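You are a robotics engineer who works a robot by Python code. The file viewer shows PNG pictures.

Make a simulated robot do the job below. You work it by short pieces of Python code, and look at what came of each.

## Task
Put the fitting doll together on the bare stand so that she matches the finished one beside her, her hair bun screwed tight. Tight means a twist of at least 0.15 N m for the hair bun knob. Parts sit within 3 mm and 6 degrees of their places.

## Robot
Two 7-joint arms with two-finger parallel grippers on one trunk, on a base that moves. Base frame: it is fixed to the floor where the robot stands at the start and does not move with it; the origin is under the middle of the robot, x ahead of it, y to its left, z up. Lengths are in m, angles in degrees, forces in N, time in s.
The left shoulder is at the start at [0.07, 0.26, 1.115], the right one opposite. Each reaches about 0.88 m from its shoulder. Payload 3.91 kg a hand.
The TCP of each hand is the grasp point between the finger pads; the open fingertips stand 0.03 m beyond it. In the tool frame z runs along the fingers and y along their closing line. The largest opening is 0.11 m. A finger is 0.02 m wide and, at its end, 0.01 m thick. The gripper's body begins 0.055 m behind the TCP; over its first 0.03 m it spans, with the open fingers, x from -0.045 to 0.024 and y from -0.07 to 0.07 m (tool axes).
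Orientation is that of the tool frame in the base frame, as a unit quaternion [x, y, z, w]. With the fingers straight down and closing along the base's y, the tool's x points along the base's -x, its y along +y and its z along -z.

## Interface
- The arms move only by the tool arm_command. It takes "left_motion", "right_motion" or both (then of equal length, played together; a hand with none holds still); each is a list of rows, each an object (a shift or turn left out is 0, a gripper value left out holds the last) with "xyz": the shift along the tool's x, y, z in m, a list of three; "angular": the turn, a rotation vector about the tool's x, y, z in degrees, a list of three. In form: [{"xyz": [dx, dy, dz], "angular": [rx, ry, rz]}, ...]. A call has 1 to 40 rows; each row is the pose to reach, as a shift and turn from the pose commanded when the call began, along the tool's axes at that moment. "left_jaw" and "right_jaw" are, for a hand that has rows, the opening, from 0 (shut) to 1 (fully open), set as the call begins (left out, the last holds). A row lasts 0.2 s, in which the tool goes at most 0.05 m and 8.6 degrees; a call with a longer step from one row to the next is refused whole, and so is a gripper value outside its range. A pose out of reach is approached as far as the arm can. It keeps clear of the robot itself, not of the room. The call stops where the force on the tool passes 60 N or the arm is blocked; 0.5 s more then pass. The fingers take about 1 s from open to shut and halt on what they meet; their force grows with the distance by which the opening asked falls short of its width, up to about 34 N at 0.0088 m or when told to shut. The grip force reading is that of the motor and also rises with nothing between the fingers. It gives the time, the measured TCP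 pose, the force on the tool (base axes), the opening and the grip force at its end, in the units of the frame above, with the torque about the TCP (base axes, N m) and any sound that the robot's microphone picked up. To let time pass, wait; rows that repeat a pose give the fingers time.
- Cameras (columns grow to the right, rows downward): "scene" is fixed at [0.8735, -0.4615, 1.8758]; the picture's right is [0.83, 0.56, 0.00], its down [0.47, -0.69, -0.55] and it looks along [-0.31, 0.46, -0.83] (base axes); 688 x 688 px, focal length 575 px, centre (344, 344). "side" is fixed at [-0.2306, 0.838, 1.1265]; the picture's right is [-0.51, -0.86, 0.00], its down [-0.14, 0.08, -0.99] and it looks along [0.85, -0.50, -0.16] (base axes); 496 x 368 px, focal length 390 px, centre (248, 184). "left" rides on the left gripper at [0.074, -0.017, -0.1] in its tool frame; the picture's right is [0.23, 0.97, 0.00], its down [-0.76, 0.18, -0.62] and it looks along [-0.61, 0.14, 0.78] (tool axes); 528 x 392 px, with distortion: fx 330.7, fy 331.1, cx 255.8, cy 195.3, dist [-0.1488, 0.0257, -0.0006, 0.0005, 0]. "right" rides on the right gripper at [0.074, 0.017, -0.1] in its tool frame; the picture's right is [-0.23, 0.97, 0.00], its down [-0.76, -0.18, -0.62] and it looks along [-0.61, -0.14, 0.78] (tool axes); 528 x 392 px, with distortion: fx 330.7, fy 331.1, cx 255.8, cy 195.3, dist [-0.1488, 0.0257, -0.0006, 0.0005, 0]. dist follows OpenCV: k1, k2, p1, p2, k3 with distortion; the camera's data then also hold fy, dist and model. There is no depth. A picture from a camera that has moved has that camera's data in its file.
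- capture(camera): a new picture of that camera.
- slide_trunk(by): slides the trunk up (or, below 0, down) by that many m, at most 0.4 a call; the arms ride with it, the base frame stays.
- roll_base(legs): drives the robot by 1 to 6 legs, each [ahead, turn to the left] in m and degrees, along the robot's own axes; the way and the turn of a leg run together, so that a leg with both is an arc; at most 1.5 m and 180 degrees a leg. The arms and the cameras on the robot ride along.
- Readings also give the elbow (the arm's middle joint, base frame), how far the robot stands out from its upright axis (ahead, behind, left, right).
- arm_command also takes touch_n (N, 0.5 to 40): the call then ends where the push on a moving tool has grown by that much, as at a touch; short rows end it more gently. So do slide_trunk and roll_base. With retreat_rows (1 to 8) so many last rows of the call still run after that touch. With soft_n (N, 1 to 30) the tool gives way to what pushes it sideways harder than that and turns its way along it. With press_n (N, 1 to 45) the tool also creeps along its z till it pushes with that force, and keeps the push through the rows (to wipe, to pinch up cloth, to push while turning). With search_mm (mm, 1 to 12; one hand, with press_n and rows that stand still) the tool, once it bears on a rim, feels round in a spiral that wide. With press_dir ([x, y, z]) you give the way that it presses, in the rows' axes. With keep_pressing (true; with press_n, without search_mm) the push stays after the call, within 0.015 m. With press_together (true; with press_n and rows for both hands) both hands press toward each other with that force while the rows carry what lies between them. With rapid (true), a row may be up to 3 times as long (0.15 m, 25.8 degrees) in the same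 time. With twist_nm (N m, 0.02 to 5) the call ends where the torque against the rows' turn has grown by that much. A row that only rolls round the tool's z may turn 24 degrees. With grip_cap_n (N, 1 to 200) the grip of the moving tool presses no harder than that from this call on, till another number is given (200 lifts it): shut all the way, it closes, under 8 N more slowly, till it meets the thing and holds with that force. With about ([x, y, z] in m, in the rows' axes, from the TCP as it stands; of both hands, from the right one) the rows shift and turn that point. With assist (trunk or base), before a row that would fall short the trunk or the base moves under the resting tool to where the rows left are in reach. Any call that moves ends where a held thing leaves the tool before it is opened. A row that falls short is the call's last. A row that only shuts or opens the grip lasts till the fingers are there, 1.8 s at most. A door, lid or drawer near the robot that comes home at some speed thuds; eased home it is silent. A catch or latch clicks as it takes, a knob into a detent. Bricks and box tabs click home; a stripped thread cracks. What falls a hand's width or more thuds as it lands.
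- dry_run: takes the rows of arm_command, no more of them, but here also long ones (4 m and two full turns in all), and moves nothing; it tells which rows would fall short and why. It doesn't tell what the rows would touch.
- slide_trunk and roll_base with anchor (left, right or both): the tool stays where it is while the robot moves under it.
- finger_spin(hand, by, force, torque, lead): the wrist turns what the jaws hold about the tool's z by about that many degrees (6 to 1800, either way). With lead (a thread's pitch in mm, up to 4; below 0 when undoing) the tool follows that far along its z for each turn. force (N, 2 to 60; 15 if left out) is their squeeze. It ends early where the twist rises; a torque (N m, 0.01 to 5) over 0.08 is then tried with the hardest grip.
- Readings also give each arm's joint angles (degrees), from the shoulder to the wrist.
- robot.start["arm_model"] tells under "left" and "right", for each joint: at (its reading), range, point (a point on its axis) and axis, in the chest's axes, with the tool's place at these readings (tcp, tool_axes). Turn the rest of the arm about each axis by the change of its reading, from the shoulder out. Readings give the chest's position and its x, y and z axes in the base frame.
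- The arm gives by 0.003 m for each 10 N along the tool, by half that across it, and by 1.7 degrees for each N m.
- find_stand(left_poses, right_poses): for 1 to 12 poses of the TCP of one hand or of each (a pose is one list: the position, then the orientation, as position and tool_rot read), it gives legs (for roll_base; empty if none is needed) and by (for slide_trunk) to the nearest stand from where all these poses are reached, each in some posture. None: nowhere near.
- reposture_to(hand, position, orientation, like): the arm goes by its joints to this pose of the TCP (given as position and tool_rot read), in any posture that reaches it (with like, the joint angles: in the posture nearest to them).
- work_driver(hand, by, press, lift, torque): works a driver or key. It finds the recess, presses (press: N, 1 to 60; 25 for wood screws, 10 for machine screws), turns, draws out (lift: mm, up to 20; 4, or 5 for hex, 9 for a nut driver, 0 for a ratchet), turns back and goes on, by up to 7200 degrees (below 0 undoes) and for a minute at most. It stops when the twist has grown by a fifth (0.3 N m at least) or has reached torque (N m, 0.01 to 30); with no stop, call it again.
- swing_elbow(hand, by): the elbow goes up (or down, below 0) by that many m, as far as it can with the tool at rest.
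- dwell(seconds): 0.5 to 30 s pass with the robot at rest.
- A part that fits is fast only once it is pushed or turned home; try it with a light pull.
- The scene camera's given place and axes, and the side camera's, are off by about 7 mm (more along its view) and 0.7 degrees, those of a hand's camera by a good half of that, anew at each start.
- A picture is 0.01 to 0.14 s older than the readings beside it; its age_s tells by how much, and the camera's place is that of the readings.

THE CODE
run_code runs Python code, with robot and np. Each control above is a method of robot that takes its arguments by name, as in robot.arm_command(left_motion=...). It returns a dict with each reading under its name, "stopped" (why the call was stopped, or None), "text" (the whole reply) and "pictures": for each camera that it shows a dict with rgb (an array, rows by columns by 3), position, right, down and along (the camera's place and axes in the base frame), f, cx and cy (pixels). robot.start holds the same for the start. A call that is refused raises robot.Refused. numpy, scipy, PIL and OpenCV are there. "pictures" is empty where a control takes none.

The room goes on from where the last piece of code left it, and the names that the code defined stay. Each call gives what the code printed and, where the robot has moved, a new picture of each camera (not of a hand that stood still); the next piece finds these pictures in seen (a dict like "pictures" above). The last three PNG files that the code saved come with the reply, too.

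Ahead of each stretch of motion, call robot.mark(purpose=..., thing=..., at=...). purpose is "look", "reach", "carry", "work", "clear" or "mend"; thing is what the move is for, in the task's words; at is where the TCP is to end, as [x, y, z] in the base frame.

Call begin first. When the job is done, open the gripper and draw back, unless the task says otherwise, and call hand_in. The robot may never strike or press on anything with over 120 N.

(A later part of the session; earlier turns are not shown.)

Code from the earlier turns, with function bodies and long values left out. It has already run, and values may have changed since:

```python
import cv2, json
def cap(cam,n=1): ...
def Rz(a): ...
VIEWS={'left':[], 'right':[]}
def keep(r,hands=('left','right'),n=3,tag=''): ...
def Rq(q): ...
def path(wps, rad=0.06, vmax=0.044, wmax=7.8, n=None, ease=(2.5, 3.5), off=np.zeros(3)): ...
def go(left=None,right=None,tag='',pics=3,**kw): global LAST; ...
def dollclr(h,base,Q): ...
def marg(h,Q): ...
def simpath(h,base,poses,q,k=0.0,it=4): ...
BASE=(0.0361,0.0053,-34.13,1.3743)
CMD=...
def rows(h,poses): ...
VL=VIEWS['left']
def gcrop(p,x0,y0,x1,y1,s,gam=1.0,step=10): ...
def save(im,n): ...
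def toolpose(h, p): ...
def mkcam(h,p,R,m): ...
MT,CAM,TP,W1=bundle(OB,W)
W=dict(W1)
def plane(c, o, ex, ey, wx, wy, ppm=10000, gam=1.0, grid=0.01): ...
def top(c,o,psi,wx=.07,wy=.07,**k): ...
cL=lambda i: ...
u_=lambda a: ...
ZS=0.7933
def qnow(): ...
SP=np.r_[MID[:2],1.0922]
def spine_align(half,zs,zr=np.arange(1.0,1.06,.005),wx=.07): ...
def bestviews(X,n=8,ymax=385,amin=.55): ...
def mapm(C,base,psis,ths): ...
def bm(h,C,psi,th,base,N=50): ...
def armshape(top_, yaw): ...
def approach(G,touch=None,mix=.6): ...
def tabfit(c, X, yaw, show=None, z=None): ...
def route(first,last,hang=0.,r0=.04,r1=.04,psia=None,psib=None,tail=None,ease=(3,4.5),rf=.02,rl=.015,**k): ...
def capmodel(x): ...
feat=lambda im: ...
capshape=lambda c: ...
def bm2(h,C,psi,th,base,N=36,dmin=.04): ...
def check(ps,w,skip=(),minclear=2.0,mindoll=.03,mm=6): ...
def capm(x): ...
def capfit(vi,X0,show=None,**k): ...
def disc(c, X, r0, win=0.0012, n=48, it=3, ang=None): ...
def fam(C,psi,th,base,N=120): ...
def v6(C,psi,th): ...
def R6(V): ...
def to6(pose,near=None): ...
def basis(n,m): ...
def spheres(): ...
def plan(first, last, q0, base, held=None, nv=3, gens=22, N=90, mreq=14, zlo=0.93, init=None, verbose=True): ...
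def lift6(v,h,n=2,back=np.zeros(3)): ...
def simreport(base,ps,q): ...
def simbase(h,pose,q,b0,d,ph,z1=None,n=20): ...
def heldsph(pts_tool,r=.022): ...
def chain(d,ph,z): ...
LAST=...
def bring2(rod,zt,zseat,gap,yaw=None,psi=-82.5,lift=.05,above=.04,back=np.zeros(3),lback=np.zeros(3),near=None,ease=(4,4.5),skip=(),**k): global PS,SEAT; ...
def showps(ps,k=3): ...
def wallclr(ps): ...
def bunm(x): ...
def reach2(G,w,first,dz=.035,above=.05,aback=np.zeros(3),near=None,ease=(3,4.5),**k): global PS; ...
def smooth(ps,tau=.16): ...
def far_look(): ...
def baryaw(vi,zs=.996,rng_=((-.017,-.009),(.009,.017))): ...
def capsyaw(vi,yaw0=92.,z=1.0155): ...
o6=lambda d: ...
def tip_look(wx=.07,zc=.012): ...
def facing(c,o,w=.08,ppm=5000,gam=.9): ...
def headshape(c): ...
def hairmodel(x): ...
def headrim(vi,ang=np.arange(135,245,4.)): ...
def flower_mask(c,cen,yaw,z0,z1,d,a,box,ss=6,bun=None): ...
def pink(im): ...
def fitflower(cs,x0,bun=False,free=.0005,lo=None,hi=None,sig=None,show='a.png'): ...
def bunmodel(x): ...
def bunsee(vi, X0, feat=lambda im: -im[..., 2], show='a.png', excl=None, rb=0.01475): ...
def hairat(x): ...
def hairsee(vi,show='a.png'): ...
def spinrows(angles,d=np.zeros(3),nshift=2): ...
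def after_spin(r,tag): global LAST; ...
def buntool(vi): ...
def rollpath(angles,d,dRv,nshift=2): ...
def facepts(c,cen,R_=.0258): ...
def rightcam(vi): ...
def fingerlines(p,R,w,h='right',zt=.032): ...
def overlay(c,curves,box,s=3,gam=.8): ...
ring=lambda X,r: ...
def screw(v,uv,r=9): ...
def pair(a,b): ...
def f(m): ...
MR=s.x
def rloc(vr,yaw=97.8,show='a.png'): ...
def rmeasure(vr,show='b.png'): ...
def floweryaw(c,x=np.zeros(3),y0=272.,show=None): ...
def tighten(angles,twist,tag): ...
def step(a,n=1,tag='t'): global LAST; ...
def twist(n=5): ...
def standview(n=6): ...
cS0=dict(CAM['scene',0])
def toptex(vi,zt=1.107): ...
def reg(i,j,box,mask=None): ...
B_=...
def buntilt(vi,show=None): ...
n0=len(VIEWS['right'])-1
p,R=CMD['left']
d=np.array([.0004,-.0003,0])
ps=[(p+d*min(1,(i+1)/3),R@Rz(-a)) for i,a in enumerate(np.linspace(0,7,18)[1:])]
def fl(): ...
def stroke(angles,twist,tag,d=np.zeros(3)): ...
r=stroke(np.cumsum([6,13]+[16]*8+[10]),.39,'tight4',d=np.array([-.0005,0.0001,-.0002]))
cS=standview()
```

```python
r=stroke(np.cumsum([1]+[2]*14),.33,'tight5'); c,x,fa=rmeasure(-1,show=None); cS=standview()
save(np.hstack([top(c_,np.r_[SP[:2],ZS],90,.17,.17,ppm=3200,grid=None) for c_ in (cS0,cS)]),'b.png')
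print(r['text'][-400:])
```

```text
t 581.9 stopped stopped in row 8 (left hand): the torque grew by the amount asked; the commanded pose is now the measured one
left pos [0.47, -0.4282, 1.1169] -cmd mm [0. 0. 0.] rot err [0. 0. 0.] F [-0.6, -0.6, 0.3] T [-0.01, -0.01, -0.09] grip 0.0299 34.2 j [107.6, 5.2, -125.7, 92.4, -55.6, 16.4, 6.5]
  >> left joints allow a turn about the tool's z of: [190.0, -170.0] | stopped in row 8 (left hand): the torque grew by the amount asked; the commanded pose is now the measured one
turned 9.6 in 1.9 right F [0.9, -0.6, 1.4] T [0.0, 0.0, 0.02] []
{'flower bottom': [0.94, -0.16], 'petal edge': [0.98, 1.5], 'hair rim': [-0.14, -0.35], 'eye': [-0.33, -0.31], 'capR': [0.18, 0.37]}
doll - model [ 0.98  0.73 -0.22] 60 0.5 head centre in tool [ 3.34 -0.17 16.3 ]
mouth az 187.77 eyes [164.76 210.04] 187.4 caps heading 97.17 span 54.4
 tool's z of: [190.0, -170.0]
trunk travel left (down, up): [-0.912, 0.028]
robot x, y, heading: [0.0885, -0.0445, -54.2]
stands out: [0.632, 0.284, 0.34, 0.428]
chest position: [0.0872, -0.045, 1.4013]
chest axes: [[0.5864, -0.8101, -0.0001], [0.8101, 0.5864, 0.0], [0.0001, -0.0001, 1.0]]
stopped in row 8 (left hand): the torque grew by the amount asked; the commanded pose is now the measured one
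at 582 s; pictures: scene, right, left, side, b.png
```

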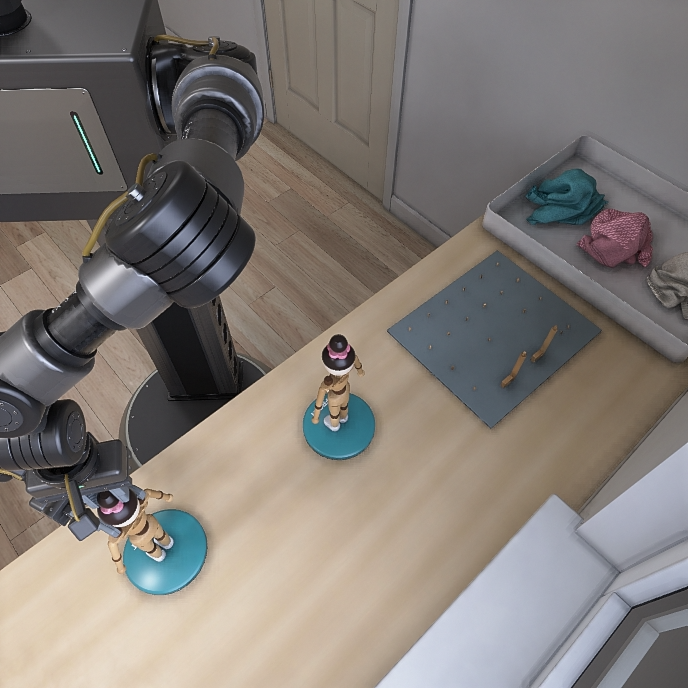

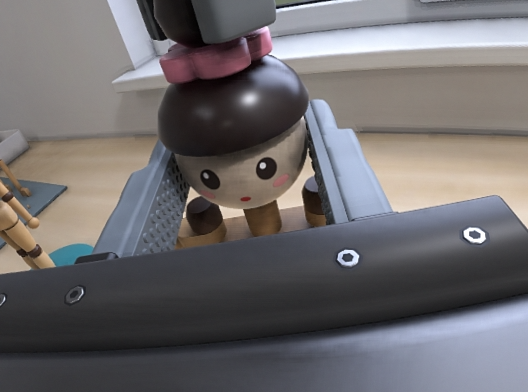

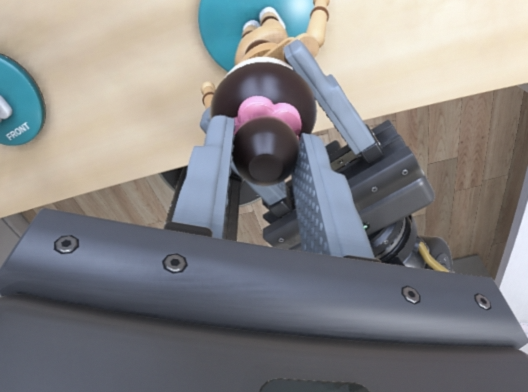

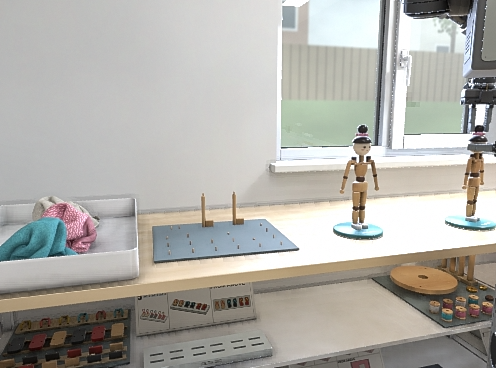

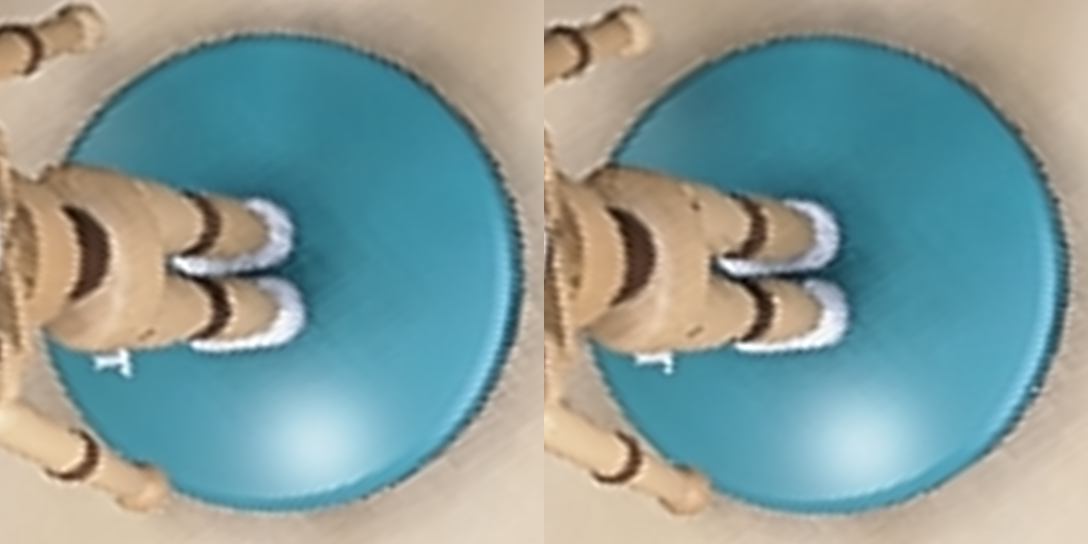

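```python
r=stroke([2,4.5,7],None,'tight6'); c,x,fa=rmeasure(-1,show=None); cS=standview()
save(np.hstack([top(c_,np.r_[SP[:2],ZS],90,.17,.17,ppm=3200,grid=None) for c_ in (cS0,cS)]),'b.png')
```

```text
t 583.3 stopped None
left pos [0.4698, -0.4279, 1.1169] -cmd mm [-1.3 -0.4 -1.9] rot err [ 0.54 -0.16  0.9 ] F [0.5, 1.2, 3.1] T [0.07, 0.02, 0.25] grip 0.0295 34.1 j [108.0, 4.9, -126.5, 92.6, -54.8, 16.7, 0.9]
  >> left joints allow a turn about the tool's z of: [180.0, -180.0]
turned 6.1 in 1.4 right F [0.1, -0.6, 1.5] T [0.02, -0.02, -0.01] []
{'flower bottom': [0.82, -0.1], 'petal edge': [0.87, 1.22], 'hair rim': [-0.14, -0.34], 'eye': [-0.33, -0.31], 'capR': [0.19, 0.32]}
doll - model [1.44 0.43 0.03] 60 0.61 head centre in tool [ 3.37 -0.18 16.35]
mouth az 187.52 eyes [164.49 209.8 ] 187.15 caps heading 96.94 span 54.1
at 583 s; pictures: scene, left, side, b.png
```

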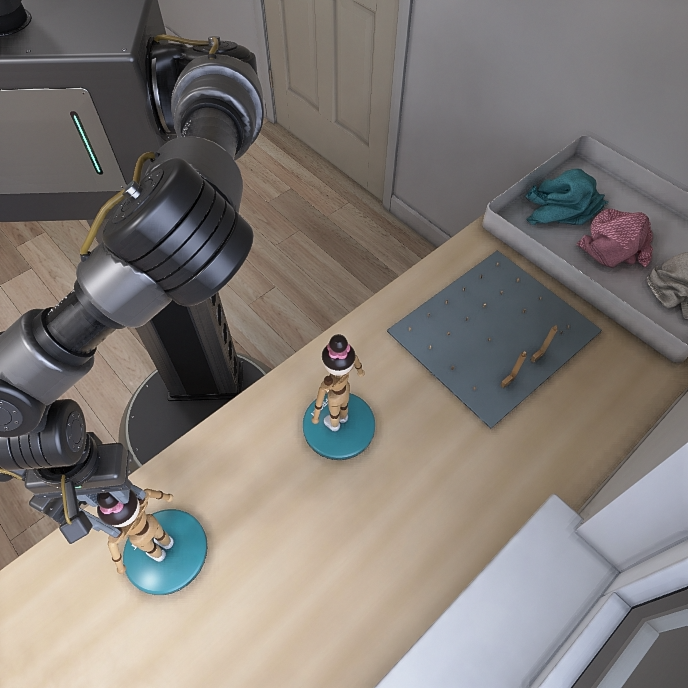

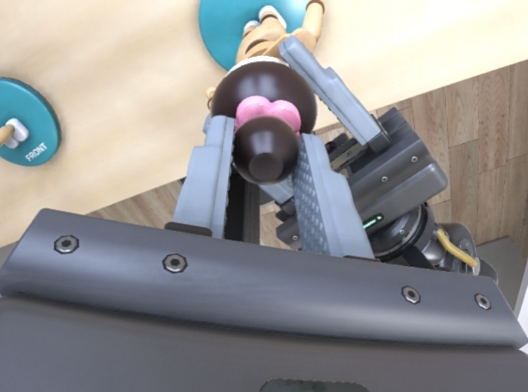

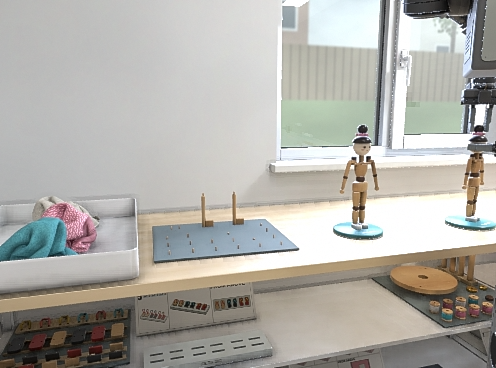

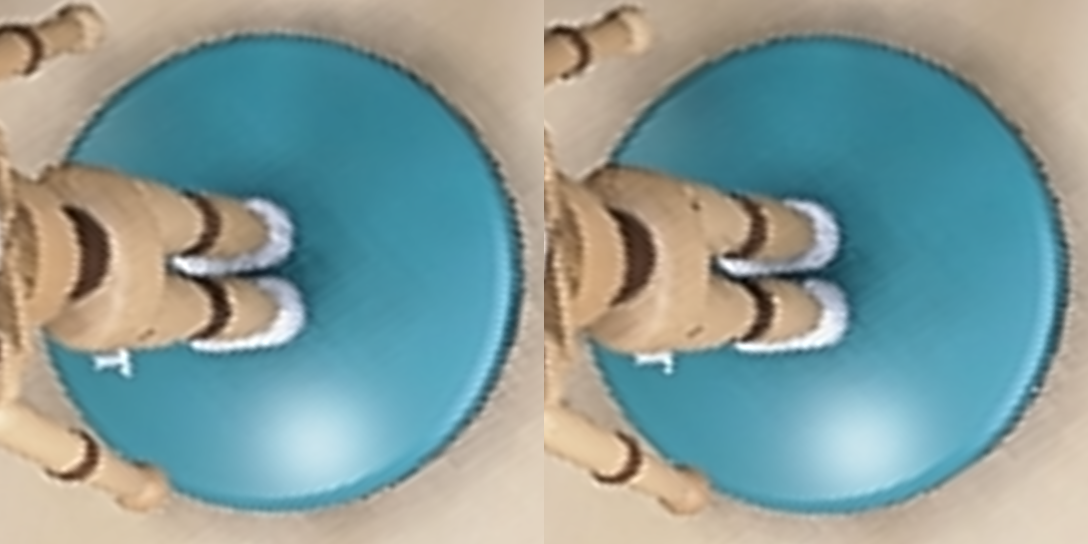

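```python
pl,Rl=CMD['left']; pr,Rr=CMD['right']
psl=path([(pl,Rl),(pl+[0,0,.055],Rl),(pl+[-.05,.07,.095],Rl)],rad=.03,vmax=.03,n=10,ease=(2.5,3))
psr=path([(pr,Rr),(pr-.09*Rr[:,2],Rr),(pr-.19*Rr[:,2]+[0,0,.005],Rr)],rad=.03,vmax=.03,n=10,ease=(2.5,3)); print(len(psl),len(psr))
n=max(len(psl),len(psr)); psl=[(pl,Rl)]*3+psl+[psl[-1]]*(n-len(psl)); psr=[(pr,Rr)]*3+psr+[psr[-1]]*(n-len(psr))
dr=robot.dry_run(left_motion=rows('left',psl),right_motion=rows('right',psr)); print(dr['text'][:300])
Q,E=simpath('left',BASE,psl,qnow()); print(marg('left',Q).round(),dollclr('left',BASE,Q).min()); Q,E=simpath('right',BASE,psr,np.radians(LAST['right_joint angles'])); print(marg('right',Q).round())
if dr['text'].startswith('every row'):
    robot.mark(purpose='clear',thing='hair bun',at=[float(x) for x in psl[-1][0]])
    r=go(psl,psr,tag='away',left_jaw=.06/.11,right_jaw=.08/.11,pics=6); print([l for l in r['text'].split('\n') if 'sound' in l or 'heard' in l])
```

```text
10 10
every row is in reach
[21. 21. 21. 21. 22. 23. 24. 25. 26. 25. 25. 25. 25.] 0.3061990893058537
[29. 29. 29. 29. 29. 29. 29. 29. 29. 29. 29. 29. 29.]
t 586.9 stopped None
left pos [0.419, -0.3569, 1.2104] -cmd mm [-2.1  0.6 -3.4] rot err [ 0.39 -0.21  0.44] F [0.1, 0.0, 0.1] T [0.01, 0.01, 0.0] grip 0.0604 0.0 j [120.0, 9.9, -116.8, 114.6, -59.2, 18.8, 16.1]
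right pos [0.2694, -0.4537, 1.0448] -cmd mm [ 2.3 -0.1 -0.2] rot err [ 0.09 -0.08  0.04] F [-0.2, 0.0, 0.0] T [-0.01, 0.01, -0.01] grip 0.0797 0.2 j [20.6, 45.0, -68.1, 109.3, 8.1, 11.1, -143.0]
  >> left joints allow a turn about the tool's z of: [190.0, -160.0] | right joints allow a turn about the tool's z of: [330.0, -30.0]
[]
at 587 s; pictures: scene, right, left, side
```

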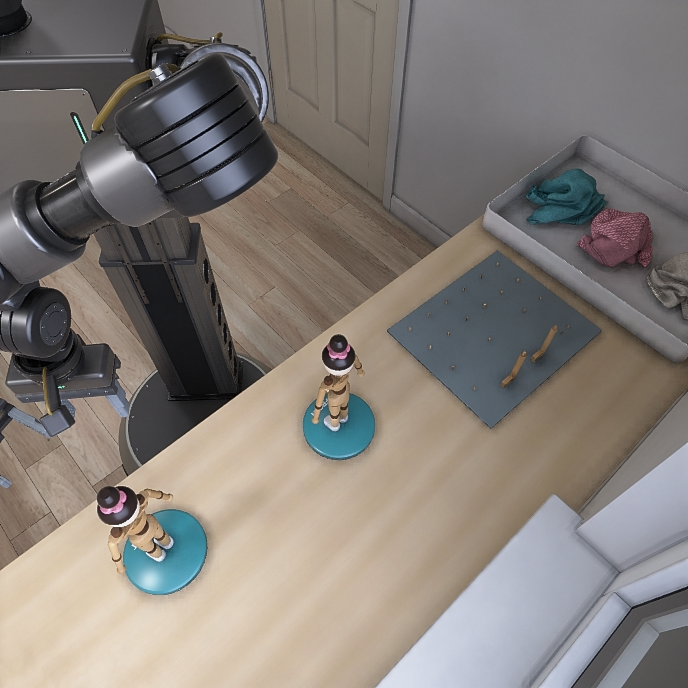

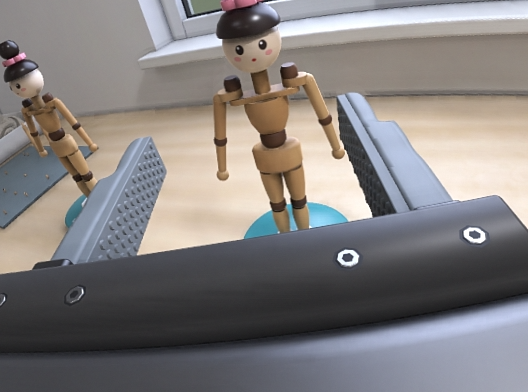

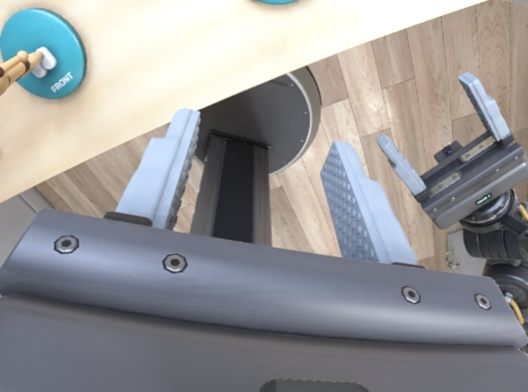

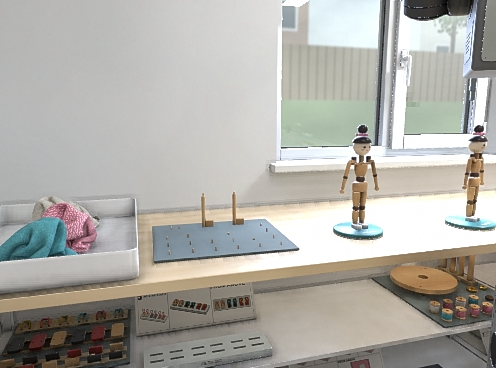

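```python
sd=cap('side',10); cs1=dict(CAM['side',0]); cs1['rgbf']=sd['rgbf']; cS=standview(10)
v=VIEWS['right'][-1]; p,R=toolpose('right',v); cr=mkcam('right',p,R,MR); cr['rgbf']=v['rgbf']
D=np.array([0.5967,-0.0444,0]); 
def upright(c,X,z=.95,wx=.18,wz=.36,ppm=2400):
    o=np.r_[X[:2],z]; d=o-c['position']; d[2]=0; d/=np.linalg.norm(d); im=plane(c,o,np.cross(d,[0,0,1]),[0,0,1],wx,wz,ppm=ppm,grid=None,gam=.9)
    for zz in np.arange(.80,1.125,.02): y=int(im.shape[0]/2-(zz-z)*ppm); cv2.line(im,(0,y),(14,y),(255,0,0),1); cv2.line(im,(im.shape[1]-14,y),(im.shape[1],y),(255,0,0),1)
    return im
save(np.hstack([upright(cr,D),upright(cr,SP)]),'a.png')
save(np.hstack([upright(cs1,D),upright(cs1,SP)]),'b.png')
save(np.hstack([upright(cS,D,wx=.2,wz=.5,ppm=2000),upright(cS,SP,wx=.2,wz=.5,ppm=2000)]),'c.png')
c,x,fa=rmeasure(-1,show=None)
```

```text
doll - model [2.68 0.49 0.08] 62 1.07 head centre in tool [ -1.77   1.09 206.15]
mouth az 187.29 eyes [164.75 209.64] 187.19 caps heading 97.53 span 54.1
at 587 s; pictures: a.png, b.png, c.png
```

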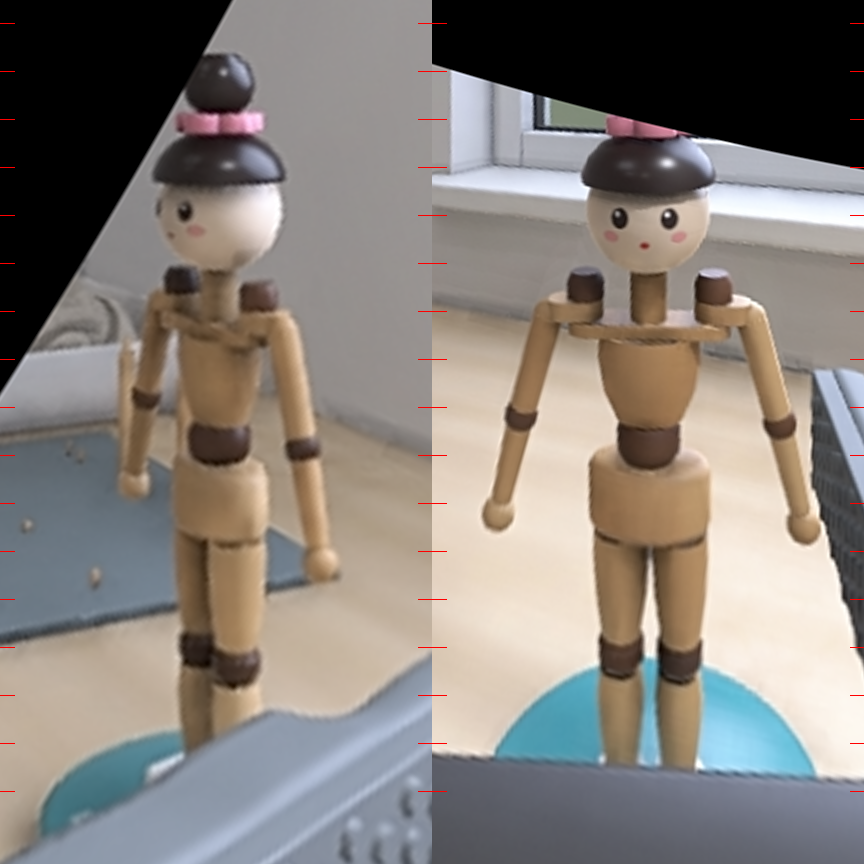

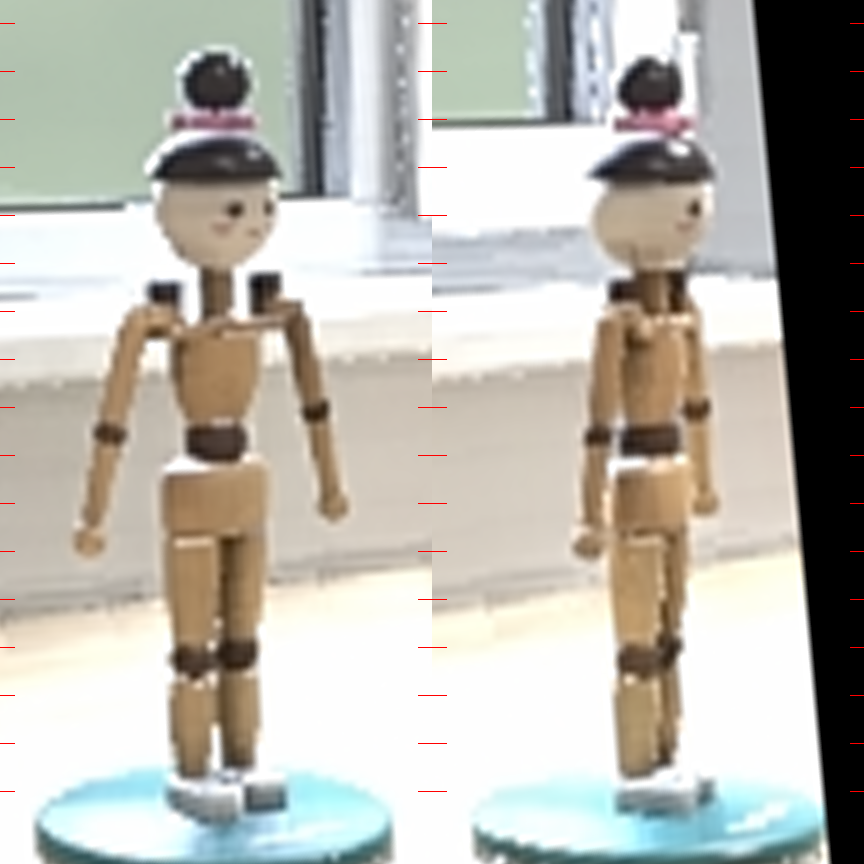

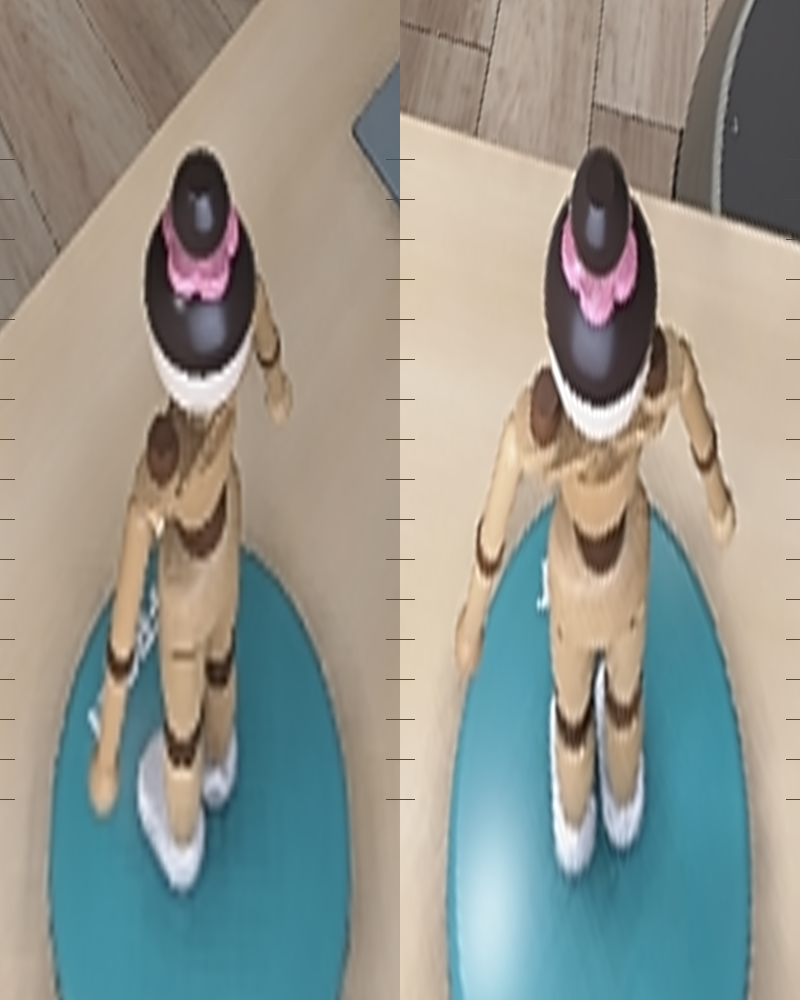

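```python
def pix2w(c,X,u,v,z=.95,wx=.18,wz=.36,ppm=2400):
    o=np.r_[X[:2],z]; d=o-c['position']; d[2]=0; d/=np.linalg.norm(d); return o+np.cross(d,[0,0,1])*(u-wx*ppm/2)/ppm+np.array([0,0,1])*(wz*ppm/2-v)/ppm
def tri(rays):
    A=np.zeros((3,3)); b=np.zeros(3)
    for o,P in rays: d=(P-o)/np.linalg.norm(P-o); M=np.eye(3)-np.outer(d,d); A+=M; b+=M@o
    return np.linalg.solve(A,b)
for name,(ur,vr_),(us,vs) in (('+y hand',(498-432,515),(723-400,520)),('-y hand',(804-432,527),(468-400,648))):
    X=tri([(cr['position'],pix2w(cr,SP,ur,vr_)-x),(cS['position'],pix2w(cS,SP,us,vs,wx=.2,wz=.5,ppm=2000))]); d=X-SP
    s=np.sign(d@u_(97.5)); print(name,'side',round(d@u_(97.5)*1000,1),'back',round(d@u_(7.5)*1000,1),'z',X[2].round(4),'swing deg',np.degrees(np.arctan2(d@u_(7.5),abs(d@u_(97.5))-.027)).round(1))
for k in ('dhandL','dhandR'): d=W[k]-D; print(k,round(d@u_(82.6)*1000,1),round(d@u_(-7.4)*1000,1),W[k][2])
print('flower',fitflower([cS],np.array([SP[0],SP[1],278.,1.074,1.080,.0097,.0095,1.095,.014]),bun=True,sig=[.003,.003,20,.002,.002,.0002,.0002,.002,.0005],lo=.25,show=None)[2], floweryaw(cL(len(VL)-2),y0=278.,show='c.png'))
s0=robot.start['pictures']['scene']['rgb'] if 'pictures' in robot.start else None
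if s0 is not None: save(np.hstack([s0,np.clip(cS['rgbf'],0,255).astype(np.uint8)]),'a.png')
```

```text
+y hand side 64.5 back 0.8 z 0.9106 swing deg 1.3
-y hand side -65.1 back 0.5 z 0.9107 swing deg 0.8
dhandL 66.9 -1.1 0.9131187231424169
dhandR -64.8 -0.9 0.9125105973629282
[  0.4786  -0.426  264.5169   1.074    1.1173   0.0188   0.0193   1.0727   0.0082] offs [-0.   0.3] cost 882.6
[  0.4734  -0.4294 277.1276   1.0761   1.0999   0.0149   0.0257   1.0619   0.0082] offs [0.1 1.1] cost 4537.3
flower 264.51694031770484 277.12760933519314
at 587 s; pictures: c.png, a.png
```

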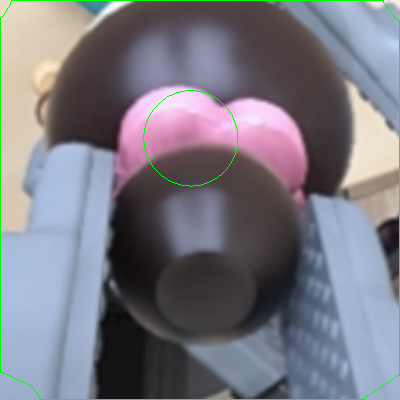

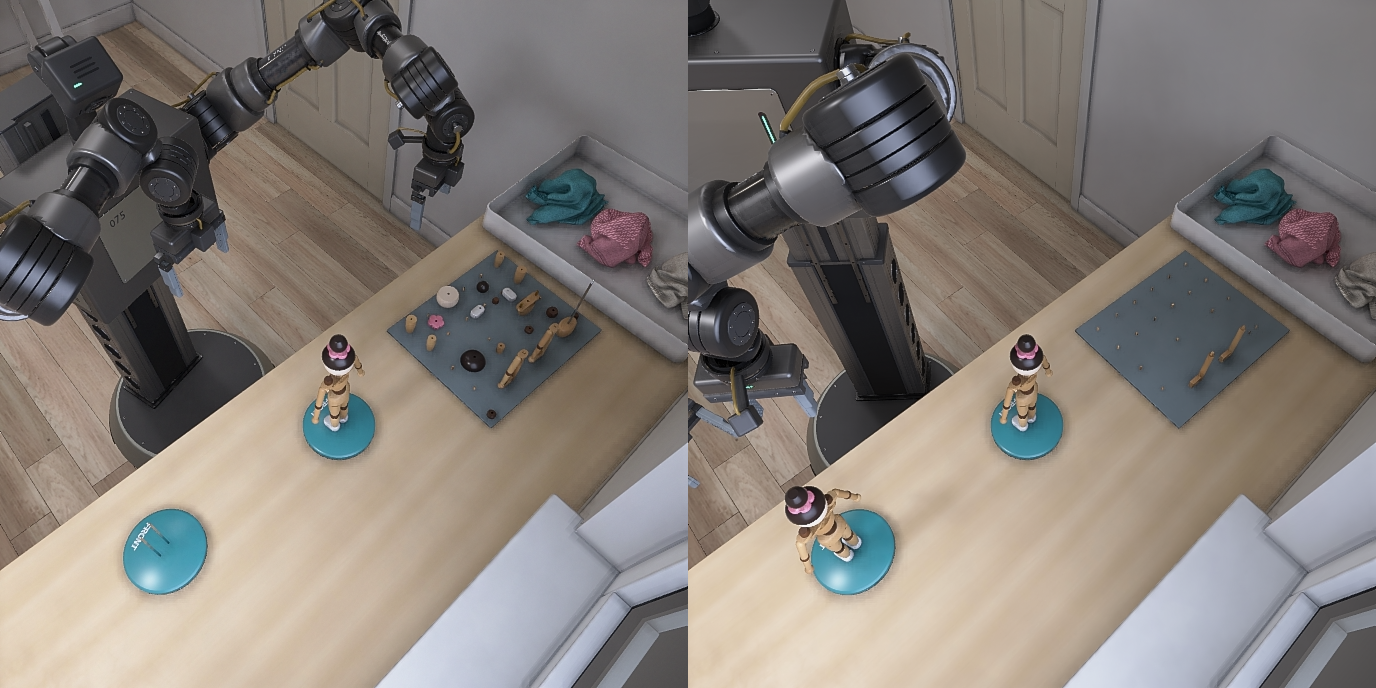

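```python
import io,contextlib
ims=[]
with contextlib.redirect_stdout(io.StringIO()): Xh=hairsee(len(VL)-2,show=None)
for c_,X in ((cL(len(VL)-2),Xh),(cS,SP)):
    im=top(c_,np.r_[X[:2],1.0808],90,.06,.06,ppm=9000,grid=None)
    for k in range(5):
        o=.0097*u_(277.5+72*k); t=np.radians(np.arange(-65,66,5)+277.5+72*k); P=np.c_[o[0]+.009*np.cos(t),-(o[1]+.009*np.sin(t))]*9000+270
        cv2.polylines(im,[P.astype(np.int32)],False,(0,255,0),1,cv2.LINE_AA)
    ims.append(im)
save(np.hstack(ims),'a.png')
```

```text
at 587 s; pictures: a.png
```

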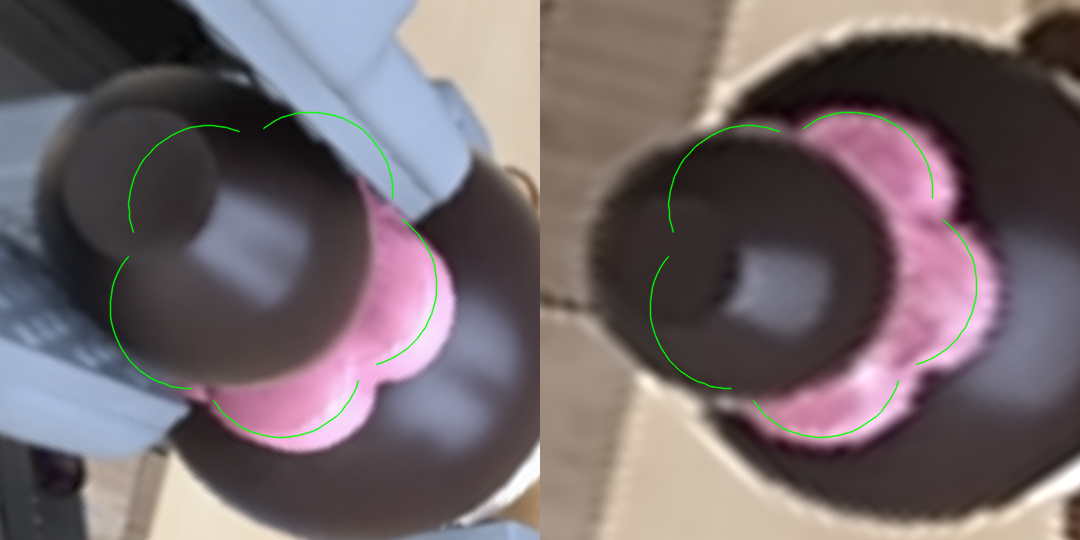

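Request:
hand_in()

```text
Handed in.
```

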